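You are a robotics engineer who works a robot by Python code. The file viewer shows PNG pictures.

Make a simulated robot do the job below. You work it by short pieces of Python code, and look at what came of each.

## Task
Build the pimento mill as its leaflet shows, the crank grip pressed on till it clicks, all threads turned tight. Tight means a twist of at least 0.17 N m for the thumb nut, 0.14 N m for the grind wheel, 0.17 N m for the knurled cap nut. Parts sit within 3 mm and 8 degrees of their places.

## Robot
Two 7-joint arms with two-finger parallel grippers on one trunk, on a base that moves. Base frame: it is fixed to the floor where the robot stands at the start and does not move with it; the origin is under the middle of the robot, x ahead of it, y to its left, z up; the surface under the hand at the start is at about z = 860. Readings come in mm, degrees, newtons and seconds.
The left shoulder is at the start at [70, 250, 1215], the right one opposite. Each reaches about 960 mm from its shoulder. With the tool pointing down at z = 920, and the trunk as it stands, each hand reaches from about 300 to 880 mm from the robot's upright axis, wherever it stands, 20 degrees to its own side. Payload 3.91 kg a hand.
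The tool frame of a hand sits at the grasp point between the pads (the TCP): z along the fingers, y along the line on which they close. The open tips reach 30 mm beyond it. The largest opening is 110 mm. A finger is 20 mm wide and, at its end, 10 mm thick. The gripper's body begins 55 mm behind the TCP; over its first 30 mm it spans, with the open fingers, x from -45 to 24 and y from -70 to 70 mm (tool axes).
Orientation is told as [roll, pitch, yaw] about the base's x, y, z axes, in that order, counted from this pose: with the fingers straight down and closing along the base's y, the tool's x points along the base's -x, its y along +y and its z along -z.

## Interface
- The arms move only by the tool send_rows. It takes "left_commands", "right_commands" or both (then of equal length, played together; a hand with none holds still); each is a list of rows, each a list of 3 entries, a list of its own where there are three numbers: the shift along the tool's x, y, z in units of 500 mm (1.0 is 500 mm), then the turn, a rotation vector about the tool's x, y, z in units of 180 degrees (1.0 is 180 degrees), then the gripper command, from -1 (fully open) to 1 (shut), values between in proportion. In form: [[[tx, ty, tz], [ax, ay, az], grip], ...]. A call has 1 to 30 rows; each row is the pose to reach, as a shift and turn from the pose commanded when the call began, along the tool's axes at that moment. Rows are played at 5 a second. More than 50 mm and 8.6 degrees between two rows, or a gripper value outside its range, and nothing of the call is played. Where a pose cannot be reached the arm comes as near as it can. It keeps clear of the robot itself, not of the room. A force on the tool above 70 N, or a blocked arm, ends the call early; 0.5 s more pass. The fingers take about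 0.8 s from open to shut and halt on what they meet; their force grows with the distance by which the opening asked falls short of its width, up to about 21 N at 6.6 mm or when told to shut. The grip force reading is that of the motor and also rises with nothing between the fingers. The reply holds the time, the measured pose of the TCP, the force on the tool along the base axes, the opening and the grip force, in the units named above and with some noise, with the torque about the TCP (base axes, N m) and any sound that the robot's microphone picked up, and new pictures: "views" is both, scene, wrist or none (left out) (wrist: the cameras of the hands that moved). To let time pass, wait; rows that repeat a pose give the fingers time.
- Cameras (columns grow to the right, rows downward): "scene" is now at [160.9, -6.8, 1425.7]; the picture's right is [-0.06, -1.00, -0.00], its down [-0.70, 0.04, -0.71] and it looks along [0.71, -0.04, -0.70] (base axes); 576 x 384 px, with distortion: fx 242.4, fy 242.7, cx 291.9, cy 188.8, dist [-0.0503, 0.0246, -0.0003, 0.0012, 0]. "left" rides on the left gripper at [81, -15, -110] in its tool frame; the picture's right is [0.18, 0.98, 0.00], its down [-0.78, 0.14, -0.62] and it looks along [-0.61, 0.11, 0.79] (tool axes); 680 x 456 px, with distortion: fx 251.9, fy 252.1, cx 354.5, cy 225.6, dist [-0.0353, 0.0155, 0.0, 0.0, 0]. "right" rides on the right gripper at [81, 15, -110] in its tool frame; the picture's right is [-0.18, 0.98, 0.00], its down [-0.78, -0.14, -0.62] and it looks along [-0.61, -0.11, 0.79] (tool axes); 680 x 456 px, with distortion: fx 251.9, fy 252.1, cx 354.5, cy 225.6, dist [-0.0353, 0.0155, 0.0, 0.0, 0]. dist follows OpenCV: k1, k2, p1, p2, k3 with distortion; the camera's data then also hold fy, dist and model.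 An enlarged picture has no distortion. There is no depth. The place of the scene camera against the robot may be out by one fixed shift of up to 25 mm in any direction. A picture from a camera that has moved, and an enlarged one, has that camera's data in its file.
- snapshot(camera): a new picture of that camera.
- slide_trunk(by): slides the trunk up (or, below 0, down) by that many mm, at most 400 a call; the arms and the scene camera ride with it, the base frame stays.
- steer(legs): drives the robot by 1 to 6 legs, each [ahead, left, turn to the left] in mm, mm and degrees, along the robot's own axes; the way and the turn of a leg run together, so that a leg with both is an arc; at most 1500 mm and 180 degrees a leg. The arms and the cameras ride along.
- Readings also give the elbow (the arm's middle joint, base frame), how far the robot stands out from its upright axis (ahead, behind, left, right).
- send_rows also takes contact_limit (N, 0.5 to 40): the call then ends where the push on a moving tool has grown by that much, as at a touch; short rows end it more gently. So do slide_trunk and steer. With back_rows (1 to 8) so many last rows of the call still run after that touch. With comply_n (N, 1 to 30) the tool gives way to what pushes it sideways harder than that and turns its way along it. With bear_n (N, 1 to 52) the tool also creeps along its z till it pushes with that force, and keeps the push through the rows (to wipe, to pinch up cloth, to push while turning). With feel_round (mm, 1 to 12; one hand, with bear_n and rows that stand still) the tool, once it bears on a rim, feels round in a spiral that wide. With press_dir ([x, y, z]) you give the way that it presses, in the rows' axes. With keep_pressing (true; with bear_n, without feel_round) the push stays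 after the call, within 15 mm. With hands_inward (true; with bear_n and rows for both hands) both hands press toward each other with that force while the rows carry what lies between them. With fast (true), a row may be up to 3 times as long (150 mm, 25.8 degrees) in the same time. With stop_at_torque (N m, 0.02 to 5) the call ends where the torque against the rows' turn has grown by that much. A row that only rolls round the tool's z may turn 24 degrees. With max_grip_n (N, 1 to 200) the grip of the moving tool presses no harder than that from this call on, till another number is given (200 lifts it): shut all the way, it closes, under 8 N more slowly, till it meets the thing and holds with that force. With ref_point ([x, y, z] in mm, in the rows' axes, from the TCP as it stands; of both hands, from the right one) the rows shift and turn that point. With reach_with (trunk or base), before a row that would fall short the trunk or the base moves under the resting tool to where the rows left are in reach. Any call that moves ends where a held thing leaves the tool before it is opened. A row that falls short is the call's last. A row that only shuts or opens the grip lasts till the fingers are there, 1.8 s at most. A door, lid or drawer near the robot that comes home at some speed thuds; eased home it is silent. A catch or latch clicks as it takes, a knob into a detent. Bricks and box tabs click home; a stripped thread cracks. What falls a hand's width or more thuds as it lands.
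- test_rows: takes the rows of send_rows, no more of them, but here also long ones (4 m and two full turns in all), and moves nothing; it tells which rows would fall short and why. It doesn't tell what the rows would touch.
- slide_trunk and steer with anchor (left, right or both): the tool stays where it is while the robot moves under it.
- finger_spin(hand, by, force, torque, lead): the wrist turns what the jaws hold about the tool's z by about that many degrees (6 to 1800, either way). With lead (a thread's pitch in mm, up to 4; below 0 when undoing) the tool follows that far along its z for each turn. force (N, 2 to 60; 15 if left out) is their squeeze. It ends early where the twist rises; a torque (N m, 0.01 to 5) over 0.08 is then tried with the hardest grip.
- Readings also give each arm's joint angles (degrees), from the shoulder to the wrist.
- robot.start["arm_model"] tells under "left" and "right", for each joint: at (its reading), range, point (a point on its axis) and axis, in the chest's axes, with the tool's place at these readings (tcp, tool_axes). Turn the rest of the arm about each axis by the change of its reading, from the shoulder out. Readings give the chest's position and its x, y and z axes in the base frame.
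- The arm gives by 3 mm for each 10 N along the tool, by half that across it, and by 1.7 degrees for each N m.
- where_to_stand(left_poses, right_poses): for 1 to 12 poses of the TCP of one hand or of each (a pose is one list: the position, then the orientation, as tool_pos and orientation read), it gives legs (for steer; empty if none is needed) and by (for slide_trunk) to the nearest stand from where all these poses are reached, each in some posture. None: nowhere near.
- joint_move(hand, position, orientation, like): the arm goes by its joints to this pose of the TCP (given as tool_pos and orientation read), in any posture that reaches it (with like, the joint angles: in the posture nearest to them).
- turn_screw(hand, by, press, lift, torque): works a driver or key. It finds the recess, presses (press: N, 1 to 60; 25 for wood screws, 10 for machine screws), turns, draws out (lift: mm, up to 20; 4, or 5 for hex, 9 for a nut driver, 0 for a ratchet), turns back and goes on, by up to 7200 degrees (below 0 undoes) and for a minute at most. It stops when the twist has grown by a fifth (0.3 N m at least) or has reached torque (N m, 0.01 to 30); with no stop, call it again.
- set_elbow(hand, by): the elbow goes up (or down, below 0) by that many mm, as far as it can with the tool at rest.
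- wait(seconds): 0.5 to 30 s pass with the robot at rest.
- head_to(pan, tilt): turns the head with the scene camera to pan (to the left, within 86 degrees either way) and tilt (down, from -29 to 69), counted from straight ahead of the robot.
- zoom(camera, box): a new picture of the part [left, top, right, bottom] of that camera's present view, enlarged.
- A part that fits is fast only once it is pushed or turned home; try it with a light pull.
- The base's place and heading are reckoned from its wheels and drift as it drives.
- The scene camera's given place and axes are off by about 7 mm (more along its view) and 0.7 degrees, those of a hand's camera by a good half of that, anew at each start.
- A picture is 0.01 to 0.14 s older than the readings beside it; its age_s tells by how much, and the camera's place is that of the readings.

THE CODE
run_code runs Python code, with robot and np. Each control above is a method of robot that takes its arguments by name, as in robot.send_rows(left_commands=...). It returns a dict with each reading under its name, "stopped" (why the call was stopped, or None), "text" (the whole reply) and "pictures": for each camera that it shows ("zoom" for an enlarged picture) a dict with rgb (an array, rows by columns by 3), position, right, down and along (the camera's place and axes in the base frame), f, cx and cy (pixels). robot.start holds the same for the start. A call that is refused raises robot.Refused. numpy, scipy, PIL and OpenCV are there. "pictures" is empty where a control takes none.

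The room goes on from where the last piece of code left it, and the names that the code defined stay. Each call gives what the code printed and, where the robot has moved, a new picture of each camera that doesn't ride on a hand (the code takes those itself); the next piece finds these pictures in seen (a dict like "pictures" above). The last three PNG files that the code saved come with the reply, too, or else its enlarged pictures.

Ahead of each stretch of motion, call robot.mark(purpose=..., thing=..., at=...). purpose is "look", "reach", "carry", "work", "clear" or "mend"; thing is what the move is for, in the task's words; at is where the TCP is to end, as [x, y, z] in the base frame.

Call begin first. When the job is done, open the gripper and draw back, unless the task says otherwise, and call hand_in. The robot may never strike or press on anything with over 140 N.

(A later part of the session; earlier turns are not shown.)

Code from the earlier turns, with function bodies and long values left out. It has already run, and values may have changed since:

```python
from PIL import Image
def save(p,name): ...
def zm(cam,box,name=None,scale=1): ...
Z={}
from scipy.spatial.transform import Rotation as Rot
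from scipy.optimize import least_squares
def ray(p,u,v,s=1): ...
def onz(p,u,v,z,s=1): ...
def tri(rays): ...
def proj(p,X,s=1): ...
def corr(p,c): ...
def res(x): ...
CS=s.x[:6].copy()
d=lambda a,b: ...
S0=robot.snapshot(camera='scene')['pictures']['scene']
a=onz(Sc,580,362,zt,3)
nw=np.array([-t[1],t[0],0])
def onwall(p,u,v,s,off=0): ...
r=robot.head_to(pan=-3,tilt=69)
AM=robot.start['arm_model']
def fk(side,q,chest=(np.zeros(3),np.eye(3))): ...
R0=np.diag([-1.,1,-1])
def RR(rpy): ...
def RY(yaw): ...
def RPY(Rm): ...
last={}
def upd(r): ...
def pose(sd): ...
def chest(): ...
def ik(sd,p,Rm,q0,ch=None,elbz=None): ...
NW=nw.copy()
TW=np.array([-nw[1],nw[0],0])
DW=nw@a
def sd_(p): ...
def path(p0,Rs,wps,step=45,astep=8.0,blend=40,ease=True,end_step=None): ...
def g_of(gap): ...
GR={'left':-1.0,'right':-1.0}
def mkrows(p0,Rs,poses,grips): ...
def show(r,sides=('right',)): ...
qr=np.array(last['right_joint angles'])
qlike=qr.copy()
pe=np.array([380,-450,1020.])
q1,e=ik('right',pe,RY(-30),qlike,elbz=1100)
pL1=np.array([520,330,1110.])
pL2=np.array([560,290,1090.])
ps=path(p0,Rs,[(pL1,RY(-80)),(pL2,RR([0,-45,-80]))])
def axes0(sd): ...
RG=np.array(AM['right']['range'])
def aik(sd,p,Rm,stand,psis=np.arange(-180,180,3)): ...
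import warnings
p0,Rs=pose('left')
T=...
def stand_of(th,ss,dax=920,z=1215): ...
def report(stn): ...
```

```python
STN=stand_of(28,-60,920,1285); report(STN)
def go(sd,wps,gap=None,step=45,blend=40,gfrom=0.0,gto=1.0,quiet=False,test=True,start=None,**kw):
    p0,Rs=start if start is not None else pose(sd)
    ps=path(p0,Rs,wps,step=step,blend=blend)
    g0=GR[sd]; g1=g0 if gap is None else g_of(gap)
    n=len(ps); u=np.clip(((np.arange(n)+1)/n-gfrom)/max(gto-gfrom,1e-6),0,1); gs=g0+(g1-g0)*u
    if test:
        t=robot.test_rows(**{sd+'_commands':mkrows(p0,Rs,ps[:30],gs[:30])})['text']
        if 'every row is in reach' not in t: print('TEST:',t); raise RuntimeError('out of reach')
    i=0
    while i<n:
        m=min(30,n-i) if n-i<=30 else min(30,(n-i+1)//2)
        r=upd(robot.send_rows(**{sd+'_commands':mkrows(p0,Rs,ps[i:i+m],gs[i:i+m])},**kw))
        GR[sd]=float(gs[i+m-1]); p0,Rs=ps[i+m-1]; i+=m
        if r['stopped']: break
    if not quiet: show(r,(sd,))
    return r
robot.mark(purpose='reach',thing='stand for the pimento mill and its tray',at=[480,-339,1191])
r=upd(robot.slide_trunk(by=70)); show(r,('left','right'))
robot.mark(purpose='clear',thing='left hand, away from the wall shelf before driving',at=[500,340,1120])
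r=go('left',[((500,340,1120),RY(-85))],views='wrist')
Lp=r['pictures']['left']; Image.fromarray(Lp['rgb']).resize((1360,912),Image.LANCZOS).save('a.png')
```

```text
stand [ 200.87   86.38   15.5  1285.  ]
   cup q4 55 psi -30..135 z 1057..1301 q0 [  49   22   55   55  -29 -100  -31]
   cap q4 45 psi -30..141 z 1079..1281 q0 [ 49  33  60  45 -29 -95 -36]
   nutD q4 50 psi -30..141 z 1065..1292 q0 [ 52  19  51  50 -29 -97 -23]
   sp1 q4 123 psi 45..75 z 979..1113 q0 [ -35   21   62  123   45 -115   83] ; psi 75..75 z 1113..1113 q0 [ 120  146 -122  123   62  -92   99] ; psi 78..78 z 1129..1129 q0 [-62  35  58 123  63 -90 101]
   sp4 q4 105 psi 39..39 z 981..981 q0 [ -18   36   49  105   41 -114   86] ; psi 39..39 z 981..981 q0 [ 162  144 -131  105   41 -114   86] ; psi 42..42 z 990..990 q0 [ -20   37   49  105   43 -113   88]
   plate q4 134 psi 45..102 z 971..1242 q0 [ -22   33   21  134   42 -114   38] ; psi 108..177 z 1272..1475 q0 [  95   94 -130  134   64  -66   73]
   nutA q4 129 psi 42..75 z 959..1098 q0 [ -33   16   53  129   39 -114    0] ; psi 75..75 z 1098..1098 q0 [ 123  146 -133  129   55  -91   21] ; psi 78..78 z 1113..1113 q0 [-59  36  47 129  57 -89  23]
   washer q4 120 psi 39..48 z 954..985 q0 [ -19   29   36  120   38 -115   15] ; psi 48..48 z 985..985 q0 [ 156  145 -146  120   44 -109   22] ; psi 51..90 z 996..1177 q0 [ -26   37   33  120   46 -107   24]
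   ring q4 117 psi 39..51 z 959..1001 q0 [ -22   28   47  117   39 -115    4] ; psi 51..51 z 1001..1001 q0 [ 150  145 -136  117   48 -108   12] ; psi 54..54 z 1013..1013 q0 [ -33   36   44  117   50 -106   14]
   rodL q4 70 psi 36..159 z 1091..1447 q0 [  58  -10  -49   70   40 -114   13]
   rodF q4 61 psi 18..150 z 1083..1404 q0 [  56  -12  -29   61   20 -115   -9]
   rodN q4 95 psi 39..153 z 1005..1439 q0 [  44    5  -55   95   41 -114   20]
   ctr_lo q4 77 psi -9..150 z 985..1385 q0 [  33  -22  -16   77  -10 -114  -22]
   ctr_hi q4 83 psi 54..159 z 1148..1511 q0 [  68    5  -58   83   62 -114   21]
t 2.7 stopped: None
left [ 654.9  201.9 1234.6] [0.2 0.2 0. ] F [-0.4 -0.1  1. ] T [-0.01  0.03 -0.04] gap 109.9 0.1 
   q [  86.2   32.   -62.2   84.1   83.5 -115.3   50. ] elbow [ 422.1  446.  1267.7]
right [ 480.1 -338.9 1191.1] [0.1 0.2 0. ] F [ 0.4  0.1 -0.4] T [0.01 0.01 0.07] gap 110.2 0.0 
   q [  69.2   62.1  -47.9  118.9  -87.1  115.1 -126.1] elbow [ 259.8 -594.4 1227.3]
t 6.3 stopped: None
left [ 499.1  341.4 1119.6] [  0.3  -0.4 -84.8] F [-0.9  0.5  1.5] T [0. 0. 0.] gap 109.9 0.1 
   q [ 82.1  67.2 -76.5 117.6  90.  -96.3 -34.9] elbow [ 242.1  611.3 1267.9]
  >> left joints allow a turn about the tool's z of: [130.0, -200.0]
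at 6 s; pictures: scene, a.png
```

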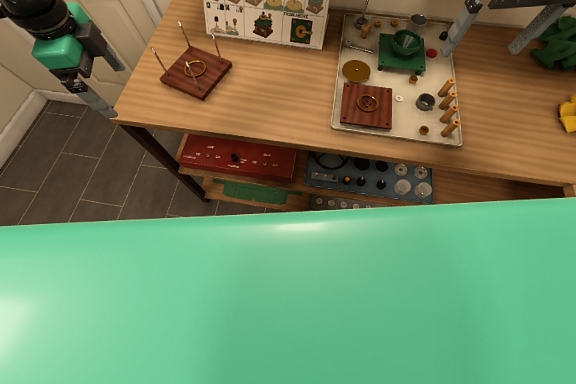

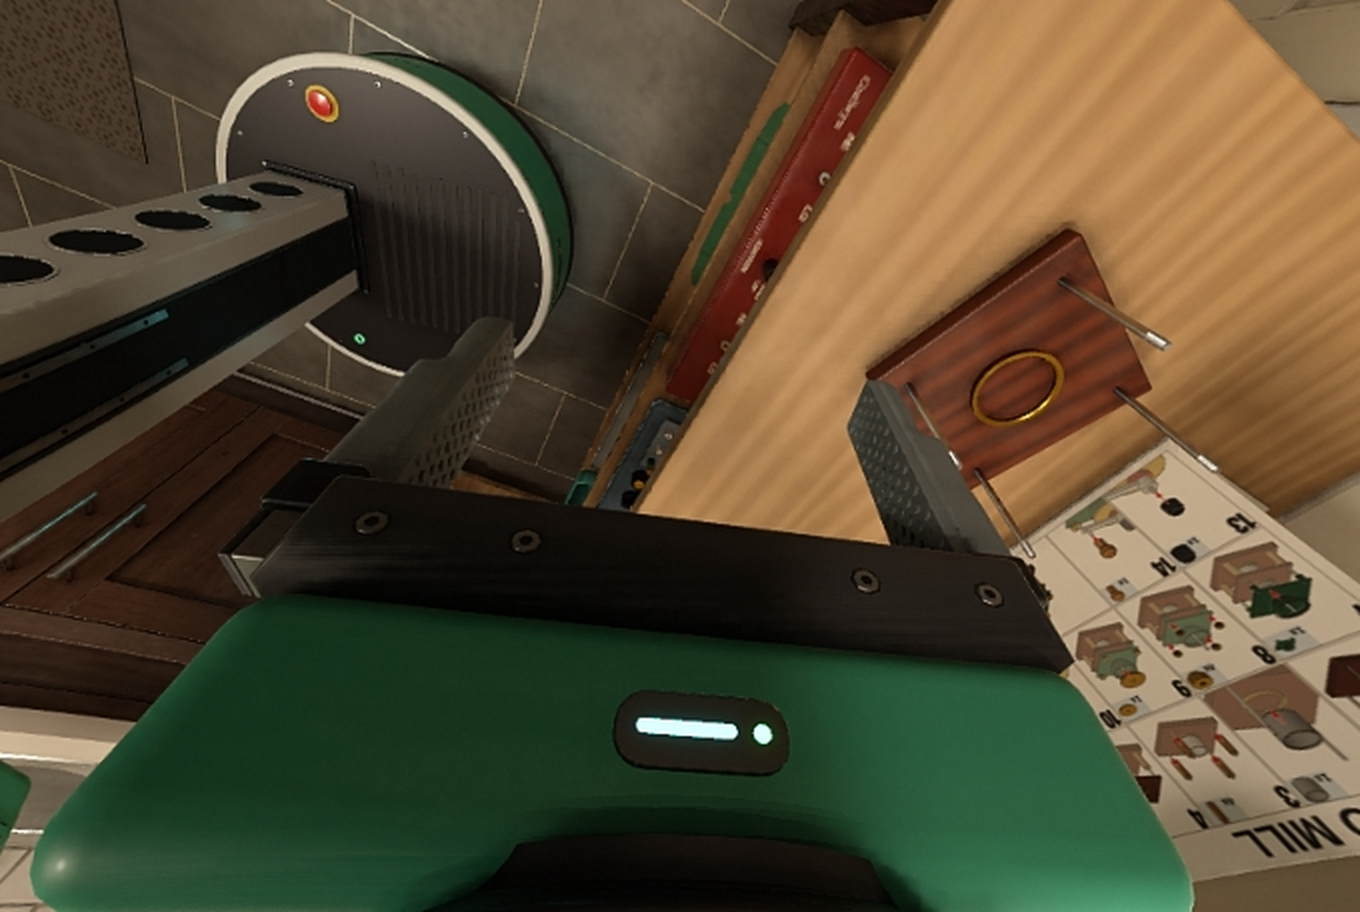

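```python
for uv in [(240,375),(355,418),(470,465),(570,497),(790,27)]:
    X=onz(Lp,*uv,0,2); print('floor',X,sd_(X))
for z in (200,250,300):
    pts=np.array([onz(Lp,*uv,z,2) for uv in [(217,150),(260,72),(340,53),(440,85),(520,170),(552,260),(535,335),(400,374),(305,328)]])
    A_=np.c_[2*pts[:,:2],np.ones(len(pts))]; c=np.linalg.lstsq(A_,(pts[:,:2]**2).sum(1),rcond=None)[0]; print(z,c[:2],np.sqrt(c[2]+c[:2]@c[:2]))
for uv in [(945,0),(640,510)]: print('table edge',sd_(onz(Lp,*uv,869,2)))
S0c=corr(S0,CS)
X,e=tri([ray(S0c,497,848,3),ray(Lp,842,12,2)]); print('mid shelf corner',X,sd_(X),e)
X,e=tri([ray(S0c,575,935,3),ray(Lp,792,32,2)]); print('low shelf corner',X,sd_(X),e)
X,e=tri([ray(S0c,935,985,3),ray(Lp,668,335,2)]); print('grey tray',X,sd_(X),e)
X,e=tri([ray(S0c,915,897,3),ray(Lp,652,402,2)]); print('blue tray',X,sd_(X),e)
X,e=tri([ray(S0c,1535,1022,3),ray(Z['r3'],693,229,2)]); print('side shelf',X,sd_(X),e)
X,e=tri([ray(S0c,1378,1085,3),ray(Z['r3'],917,211,2)]); print('side shelf low',X,sd_(X),e)
print('counter',onz(Lp,140,725,880,2),onz(Lp,0,705,880,2))
qr=np.array(last['right_joint angles'])
pe=np.array([400,-440,1020.])
o=aik('right',pe,RY(-28),(0.8,-2.5,0,1285),[55,65]); print(o)
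q1=o[0][1]
for u in np.linspace(0,1,11):
    p,Rm,pts=fk('right',qr+(q1-qr)*u,chest()); print(p,sd_(p+30*Rm[:,2]),pts[3])
```

```text
floor [-607.01 -595.47    0.  ] [-712.91 1560.83    0.  ]
floor [-314.4  -667.86    0.  ] [-720.14 1259.49    0.  ]
floor [  16.81 -766.49    0.  ] [-744.62  914.77    0.  ]
floor [ 340.24 -822.99    0.  ] [-729.65  586.78    0.  ]
floor [614.9  511.47   0.  ] [632.63 607.99   0.  ]
200 [-42.56 -26.26] 307.9908951548252
250 [-17.38  -4.47] 293.0326195280731
300 [ 7.8  17.32] 278.074343901321
table edge [598.86 622.43 869.  ]
table edge [166.05 616.03 869.  ]
mid shelf corner [621.11 503.21 463.5 ] [625.9  600.13 463.5 ] [6.3, 6.3]
low shelf corner [610.82 490.94 144.81] [611.7  607.52 144.81] [8.3, 8.3]
grey tray [ 524.4  -114.52  102.95] [  1.9  560.61 102.95] [1.82, 1.82]
blue tray [514.98 -63.03 493.91] [ 50.13 580.97 493.91] [7.06, 7.06]
side shelf [ 344.07 -765.92  477.11] [-673.1   595.41  477.11] [1.26, 1.26]
side shelf low [ 342.83 -774.87  100.64] [-682.11  594.69  100.64] [1.1, 1.1]
counter [-168.7  -608.09  880.  ] [-317.65 -565.38  880.  ]
[(65, array([  -0.69,   62.88,    3.77,  125.85,   68.95, -107.74,   59.46]), array([  87.78, -609.14, 1104.13]))]
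[ 474.91 -339.05 1195.82] [-227.98  560.15 1165.82] [ 259.7  -598.04 1230.15]
[ 467.44 -255.07 1199.22] [-133.7   589.73 1172.96] [ 250.65 -598.8  1209.09]
[ 463.24 -194.65 1244.4 ] [ -65.04  609.52 1228.45] [ 239.17 -599.62 1189.31]
[ 479.14 -175.95 1308.34] [ -38.34  595.91 1305.59] [ 225.43 -600.48 1171.11]
[ 519.22 -201.43 1358.17] [ -55.36  543.67 1366.33] [ 209.64 -601.38 1154.73]
[ 571.7  -258.37 1366.05] [-104.74  469.32 1378.38] [ 192.04 -602.31 1140.43]
[ 613.9  -325.47 1321.53] [-168.07  403.83 1329.61] [ 172.9  -603.26 1128.39]
[ 622.67 -382.25 1236.  ] [-228.06  378.52 1233.21] [ 152.49 -604.23 1118.79]
[ 585.05 -417.31 1137.46] [-275.1   410.91 1121.54] [ 131.14 -605.22 1111.76]
[ 504.34 -431.97 1058.26] [-309.87  496.96 1032.06] [ 109.15 -606.21 1107.4 ]
[ 399.13 -438.09 1021.68] [-341.14  612.72  991.67] [  86.87 -607.19 1105.76]
at 6 s; pictures: none, as the robot has not moved
```

```python
pe=np.array([420,-340,1015.])
o=aik('right',pe,RY(-28),(0.8,-2.5,0,1285),[50,55,60]); print(o)
q1=o[0][1]
for u in np.linspace(0,1,11):
    p,Rm,pts=fk('right',qr+(q1-qr)*u,chest()); 
    tips=[sd_(p+30*Rm[:,2]+sg*65*Rm[:,1]) for sg in(1,-1)]; cam=sd_(p+Rm@[100,15,-110])
    print(p,tips[0],tips[1],cam,sd_(pts[3]))
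```

```text
[(60, array([  20.27,   55.47,  -20.53,  128.82,   65.75, -112.02,   74.4 ]), array([ 168.13, -578.06, 1073.88]))]
[ 474.91 -339.05 1195.82] [-164.52  574.22 1165.85] [-291.44  546.08 1165.8 ] [-235.13  661.44 1305.53] [-527.5   714.18 1230.15]
[ 467.42 -246.45 1199.02] [ -67.72  585.69 1201.65] [-183.42  597.57 1143.58] [-173.92  670.26 1318.58] [-525.89  716.62 1213.09]
[ 459.6  -175.69 1243.09] [ -10.22  582.49 1266.21] [ -85.41  653.23 1187.19] [-136.35  656.19 1369.94] [-524.61  720.63 1195.97]
[ 470.84 -144.15 1306.59] [   5.37  552.55 1323.33] [ -24.27  672.56 1283.12] [-138.16  602.97 1417.98] [-523.66  726.24 1178.93]
[ 508.64 -153.75 1357.35] [  -7.26  504.83 1345.51] [ -14.35  628.67 1384.42] [-170.27  525.55 1416.91] [-523.05  733.46 1162.14]
[ 563.32 -192.34 1366.88] [ -31.22  458.42 1325.63] [ -49.9   530.51 1432.19] [-208.42  464.54 1351.42] [-522.78  742.28 1145.76]
[ 611.69 -240.65 1323.47] [ -55.91  429.13 1272.33] [-109.64  424.31 1390.61] [-231.37  456.56 1248.68] [-522.83  752.69 1129.95]
[ 628.02 -281.6  1237.64] [ -78.78  425.38 1198.59] [-170.44  368.46 1271.11] [-233.    506.59 1157.06] [-523.22  764.64 1114.86]
[ 596.6  -307.6  1137.51] [-102.62  451.95 1116.4 ] [-220.2   397.46 1126.74] [-220.78  586.5  1110.44] [-523.91  778.08 1100.67]
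[ 520.05 -322.54 1056.07] [-132.92  511.33 1039.76] [-260.98  500.98 1019.91] [-206.32  659.6  1108.54] [-524.9   792.94 1087.52]
[ 419.15 -338.09 1016.64] [-176.54  597.52  986.63] [-301.83  632.19  986.66] [-197.99  707.34 1126.55] [-526.16  809.15 1075.56]
at 6 s; pictures: none, as the robot has not moved
```

```python
robot.mark(purpose='reach',thing='cup on the tray (wrist posture for the far parts)',at=[420,-340,1015])
r=upd(robot.joint_move(hand='right',position=[420,-340,1015],orientation=[0,0,-28],like=[float(x) for x in q1])); show(r,('left','right'))
print(r['chest position'],r['robot x, y, heading'],r['stands out'])
# arc to the stand
dx,dy,th=STN[0]-0.8,STN[1]+2.5,np.radians(STN[2])
Mx=np.array([[np.sin(th),-(1-np.cos(th))],[1-np.cos(th),np.sin(th)]])/th
leg=np.linalg.solve(Mx,[dx,dy]); print(leg)
```

```text
t 12.5 stopped: None
left [ 499.1  341.4 1119.7] [  0.3  -0.4 -84.8] F [ 1.1  0.4 -0.4] T [-0.01 -0.01  0.01] gap 109.9 0.0 
   q [ 82.7  67.2 -77.1 117.5  90.2 -96.2 -34.9] elbow [ 242.1  611.3 1267.9]
right [ 419.5 -339.3 1014.1] [  0.2   0.1 -28.3] F [-0.1 -0.1 -1. ] T [-0.04 -0.01 -0.02] gap 110.2 0.2 
   q [  25.    62.4  -28.3  129.3   70.  -104.9   77.4] elbow [ 166.2 -600.9 1116.1]
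[2.2, 0.9, 1285.1] [0.8, -2.5, 0.0] [569.0, 290.0, 688.0, 686.0]
[210.87  61.27]
at 12 s; pictures: scene
```

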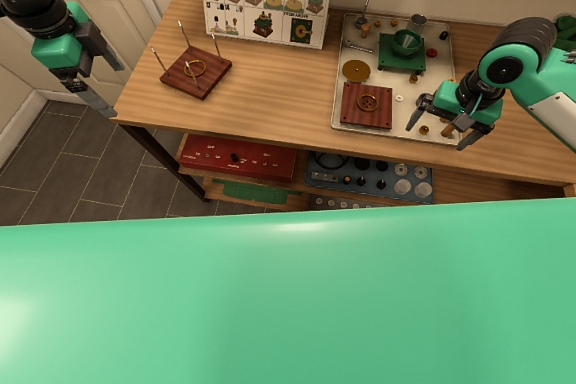

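```python
Rp0=robot.snapshot(camera='right')['pictures']['right']; Image.fromarray(Rp0['rgb']).resize((1360,912),Image.LANCZOS).save('a.png')
STN=stand_of(28,-60,928,1285)
dx,dy,th=STN[0]-0.8,STN[1]+2.5,np.radians(STN[2]); leg=np.linalg.solve(Mx,[dx,dy]); print(STN,leg)
robot.mark(purpose='reach',thing='stand for the pimento mill and its tray',at=[690,-125,1015])
r=upd(robot.steer(legs=[[float(leg[0]),float(leg[1]),15.5]])); show(r,('left','right')); print(r['chest position'],r['robot x, y, heading'],r['stands out'])
r=upd(robot.head_to(pan=-30,tilt=42))
S2=r['pictures']['scene']; Image.fromarray(S2['rgb']).resize((1728,1152),Image.LANCZOS).save('b.png')
```

```text
(np.float64(193.0613513247115), np.float64(88.11090864116137), 15.5, 1285) [203.34  64.05]
t 14.8 stopped: None
left [ 580.8  550.7 1118.7] [  0.1  -0.3 -69.5] F [0.3 0.  0.5] T [-0.01 -0.02  0.01] gap 109.9 0.1 
   q [ 82.6  67.1 -77.1 117.5  90.2 -96.4 -34.8] elbow [ 263.9  743.4 1268.2]
right [ 686.5 -124.4 1014.9] [  0.    0.1 -12.8] F [-0.2  0.   0.2] T [-0.01 -0.03  0.02] gap 110.2 0.1 
   q [  25.    62.4  -28.3  129.4   70.  -104.9   77.5] elbow [ 513.8 -445.2 1116.7]
[194.8, 91.6, 1284.2] [196.4, 94.3, 15.4] [569.0, 290.0, 688.0, 686.0]
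at 16 s; pictures: scene, a.png, b.png
```

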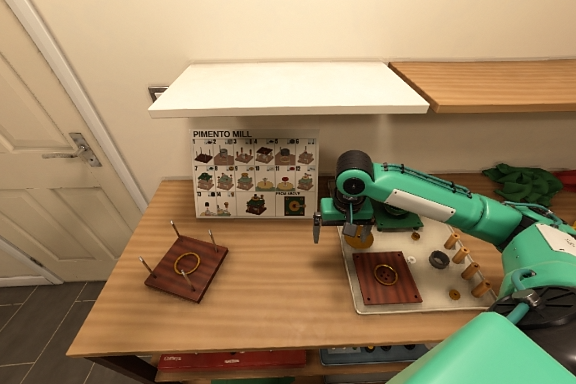

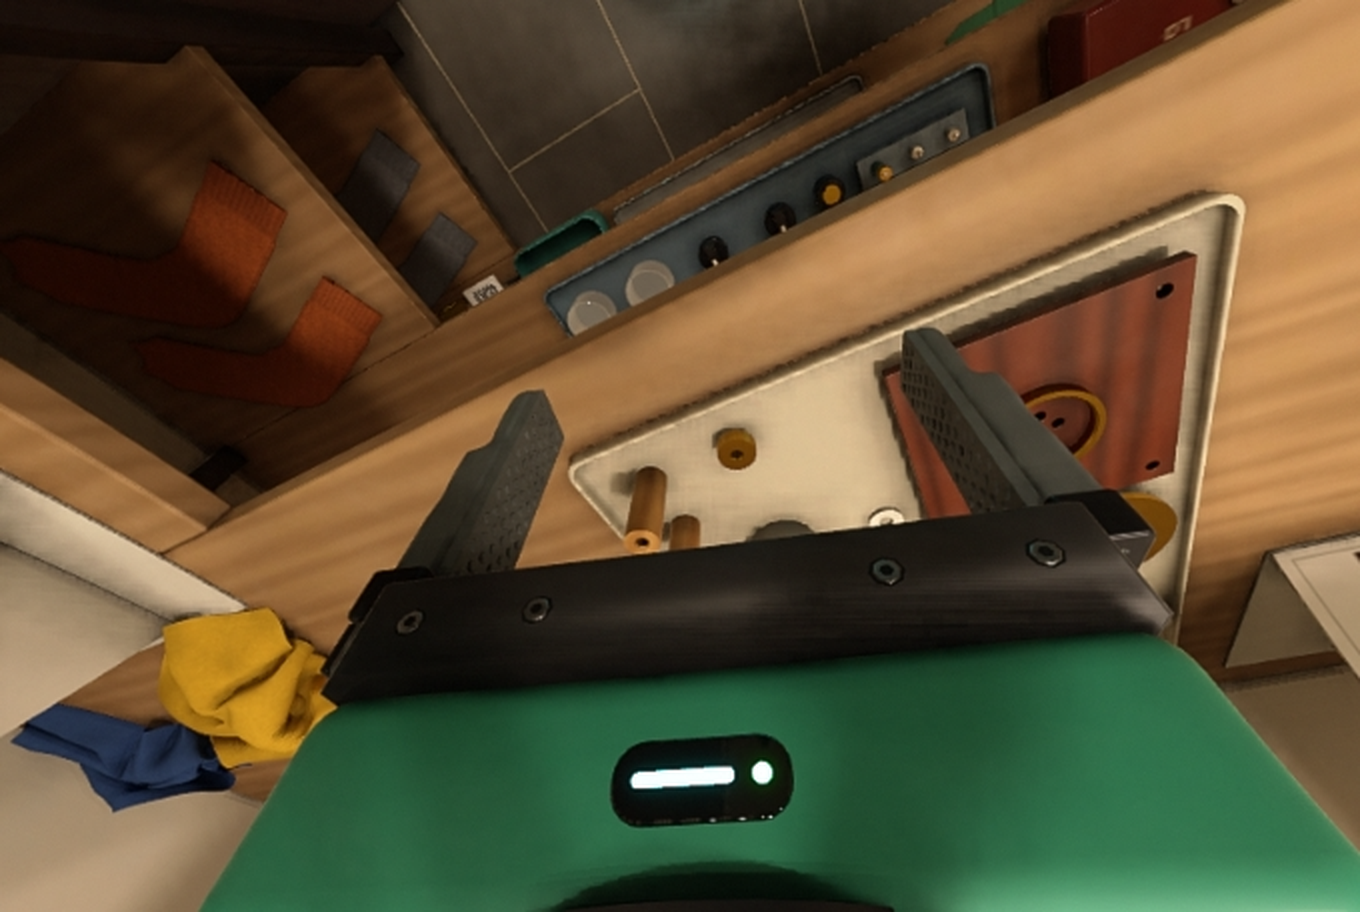

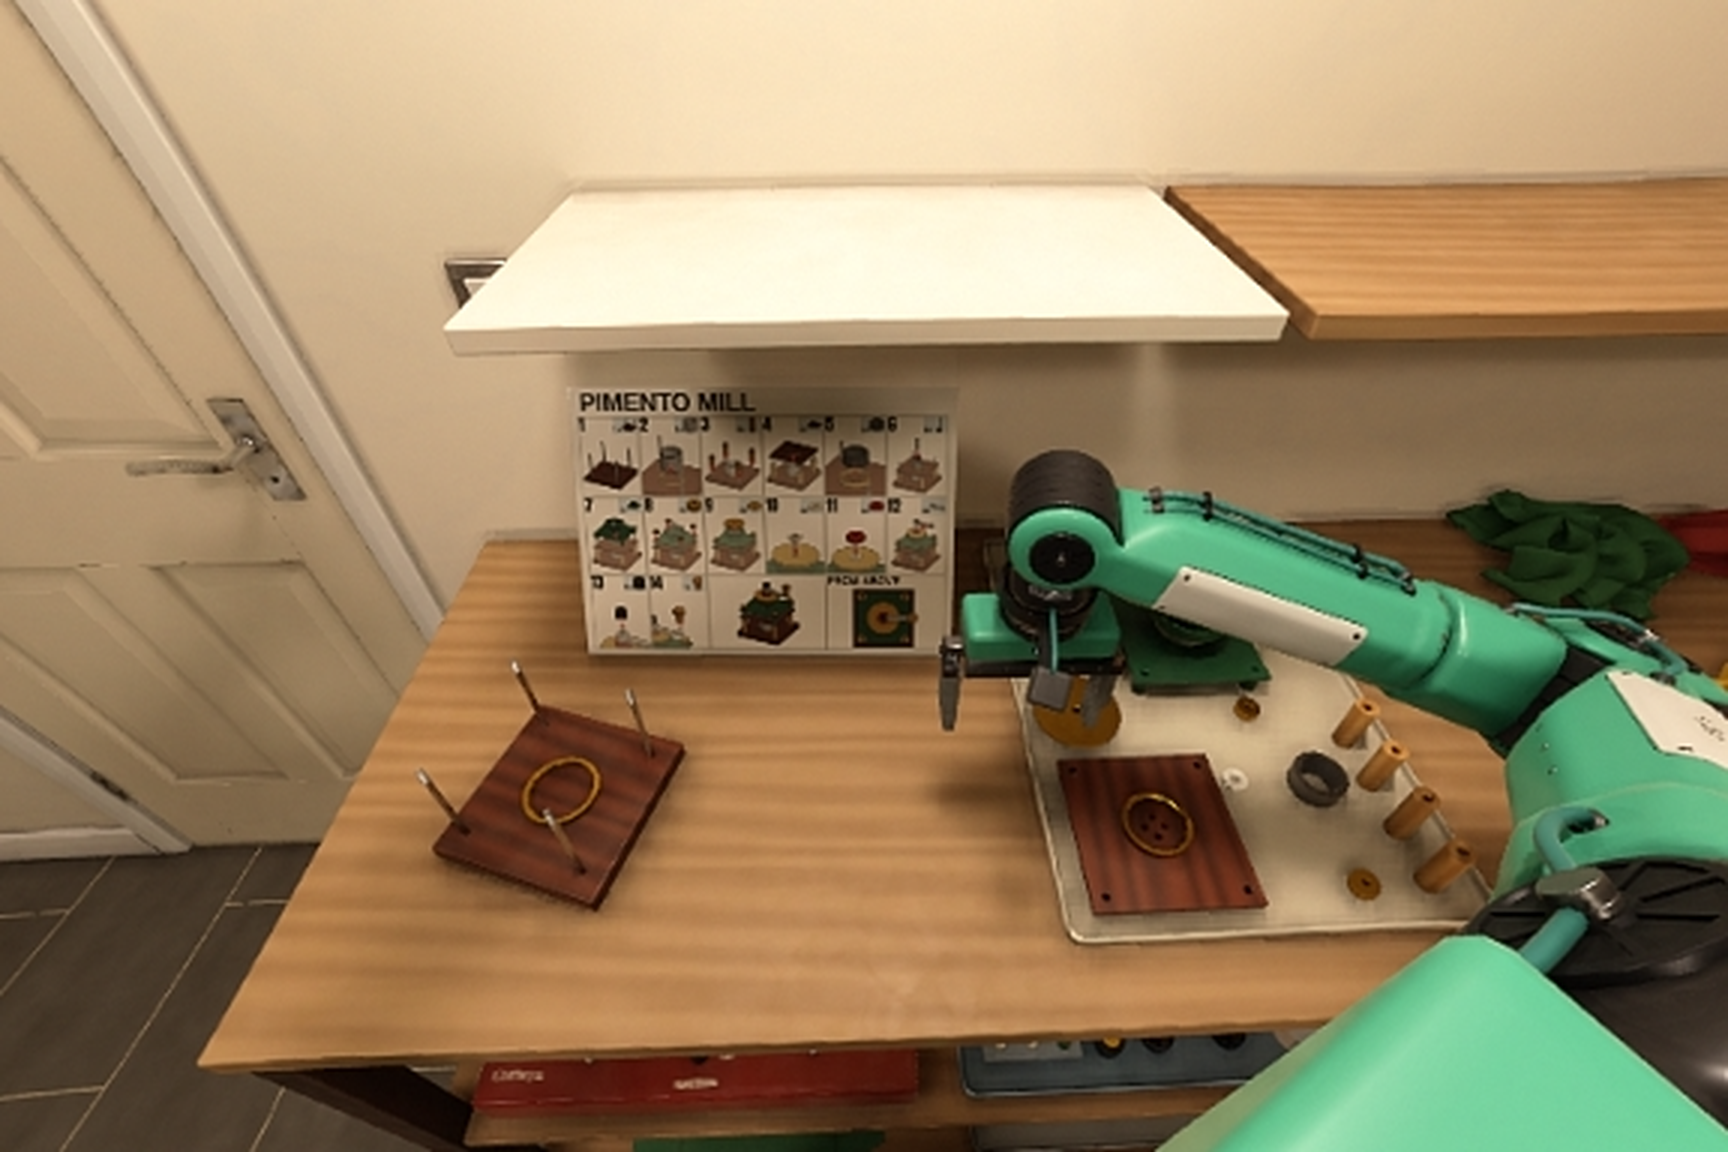

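```python
Z['t1']=zm('scene',[132,214,238,308],'a.png',2)
Z['t2']=zm('scene',[340,215,500,312],'b.png',2)
Lp1=robot.snapshot(camera='left')['pictures']['left']; Rp1=robot.snapshot(camera='right')['pictures']['right']
im=np.vstack([Lp1['rgb'],Rp1['rgb']]); Image.fromarray(im).resize((1020,1368),Image.LANCZOS).save('c.png')
```

```text
at 16 s; pictures: a.png, b.png, c.png
```

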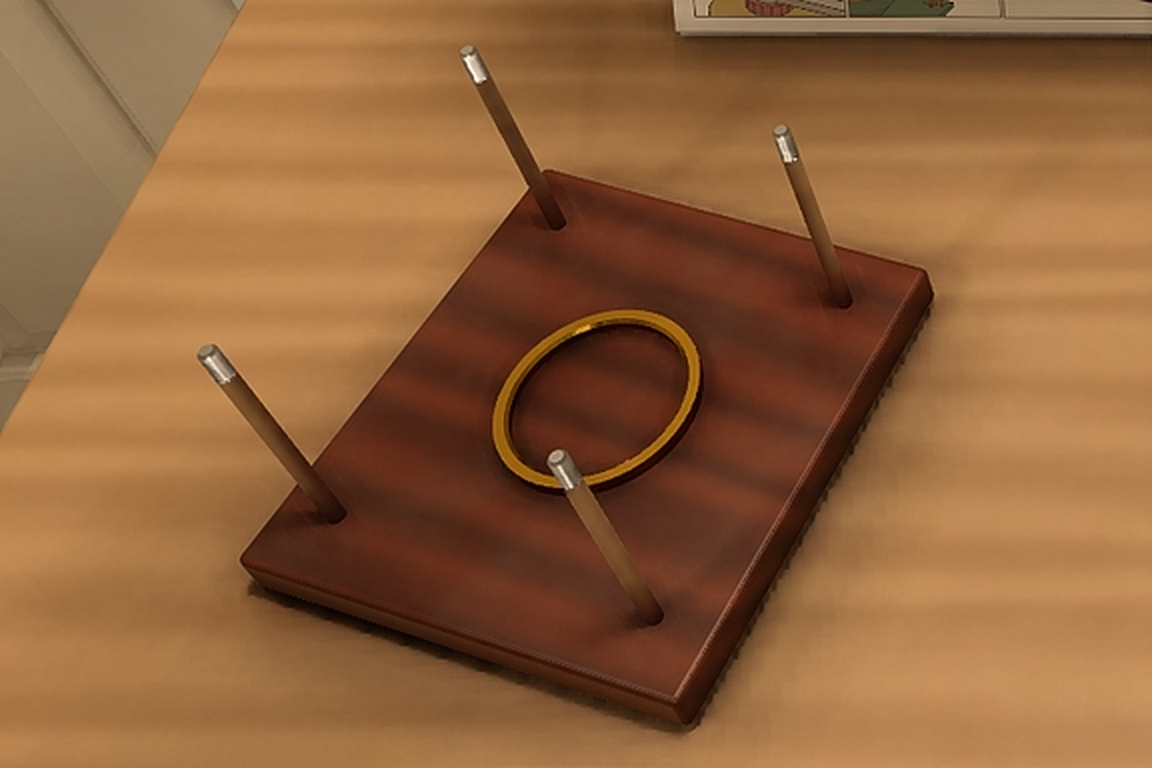

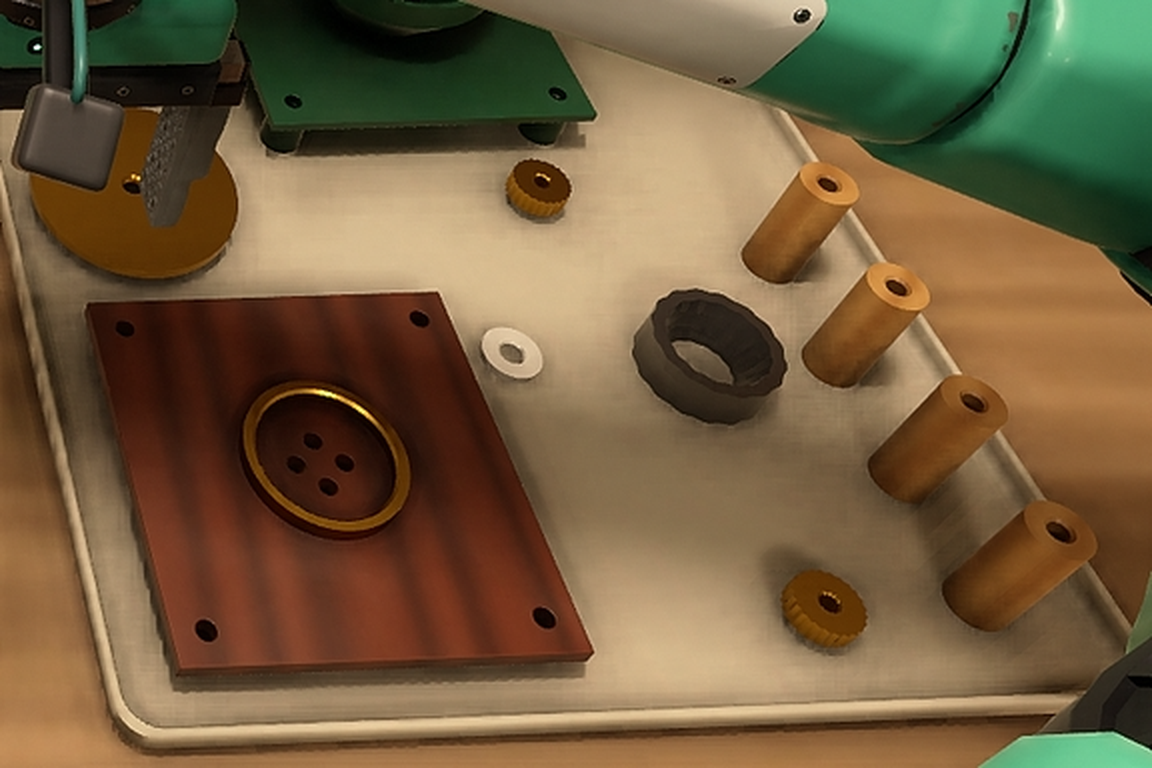

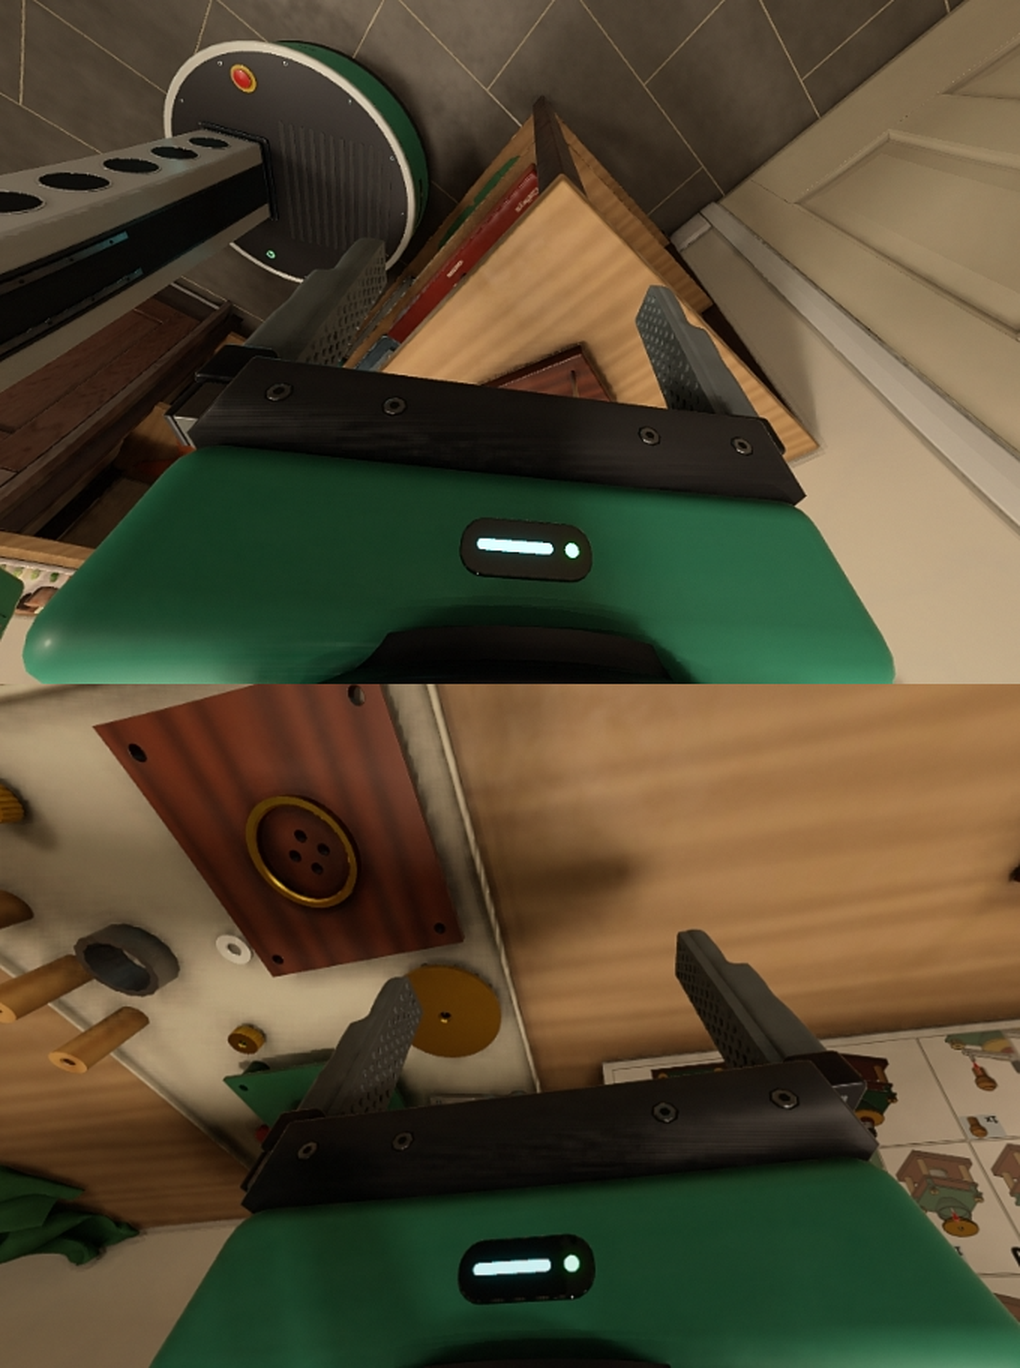

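```python
Z['r4']=zm('right',[30,0,350,280],'a.png',2)
Z['t3']=zm('scene',[130,50,460,225],'b.png',2.5)
print(Z['r4']['f'],Z['t3']['f'])
```

```text
402.5 412.8
at 16 s; pictures: a.png, b.png
```

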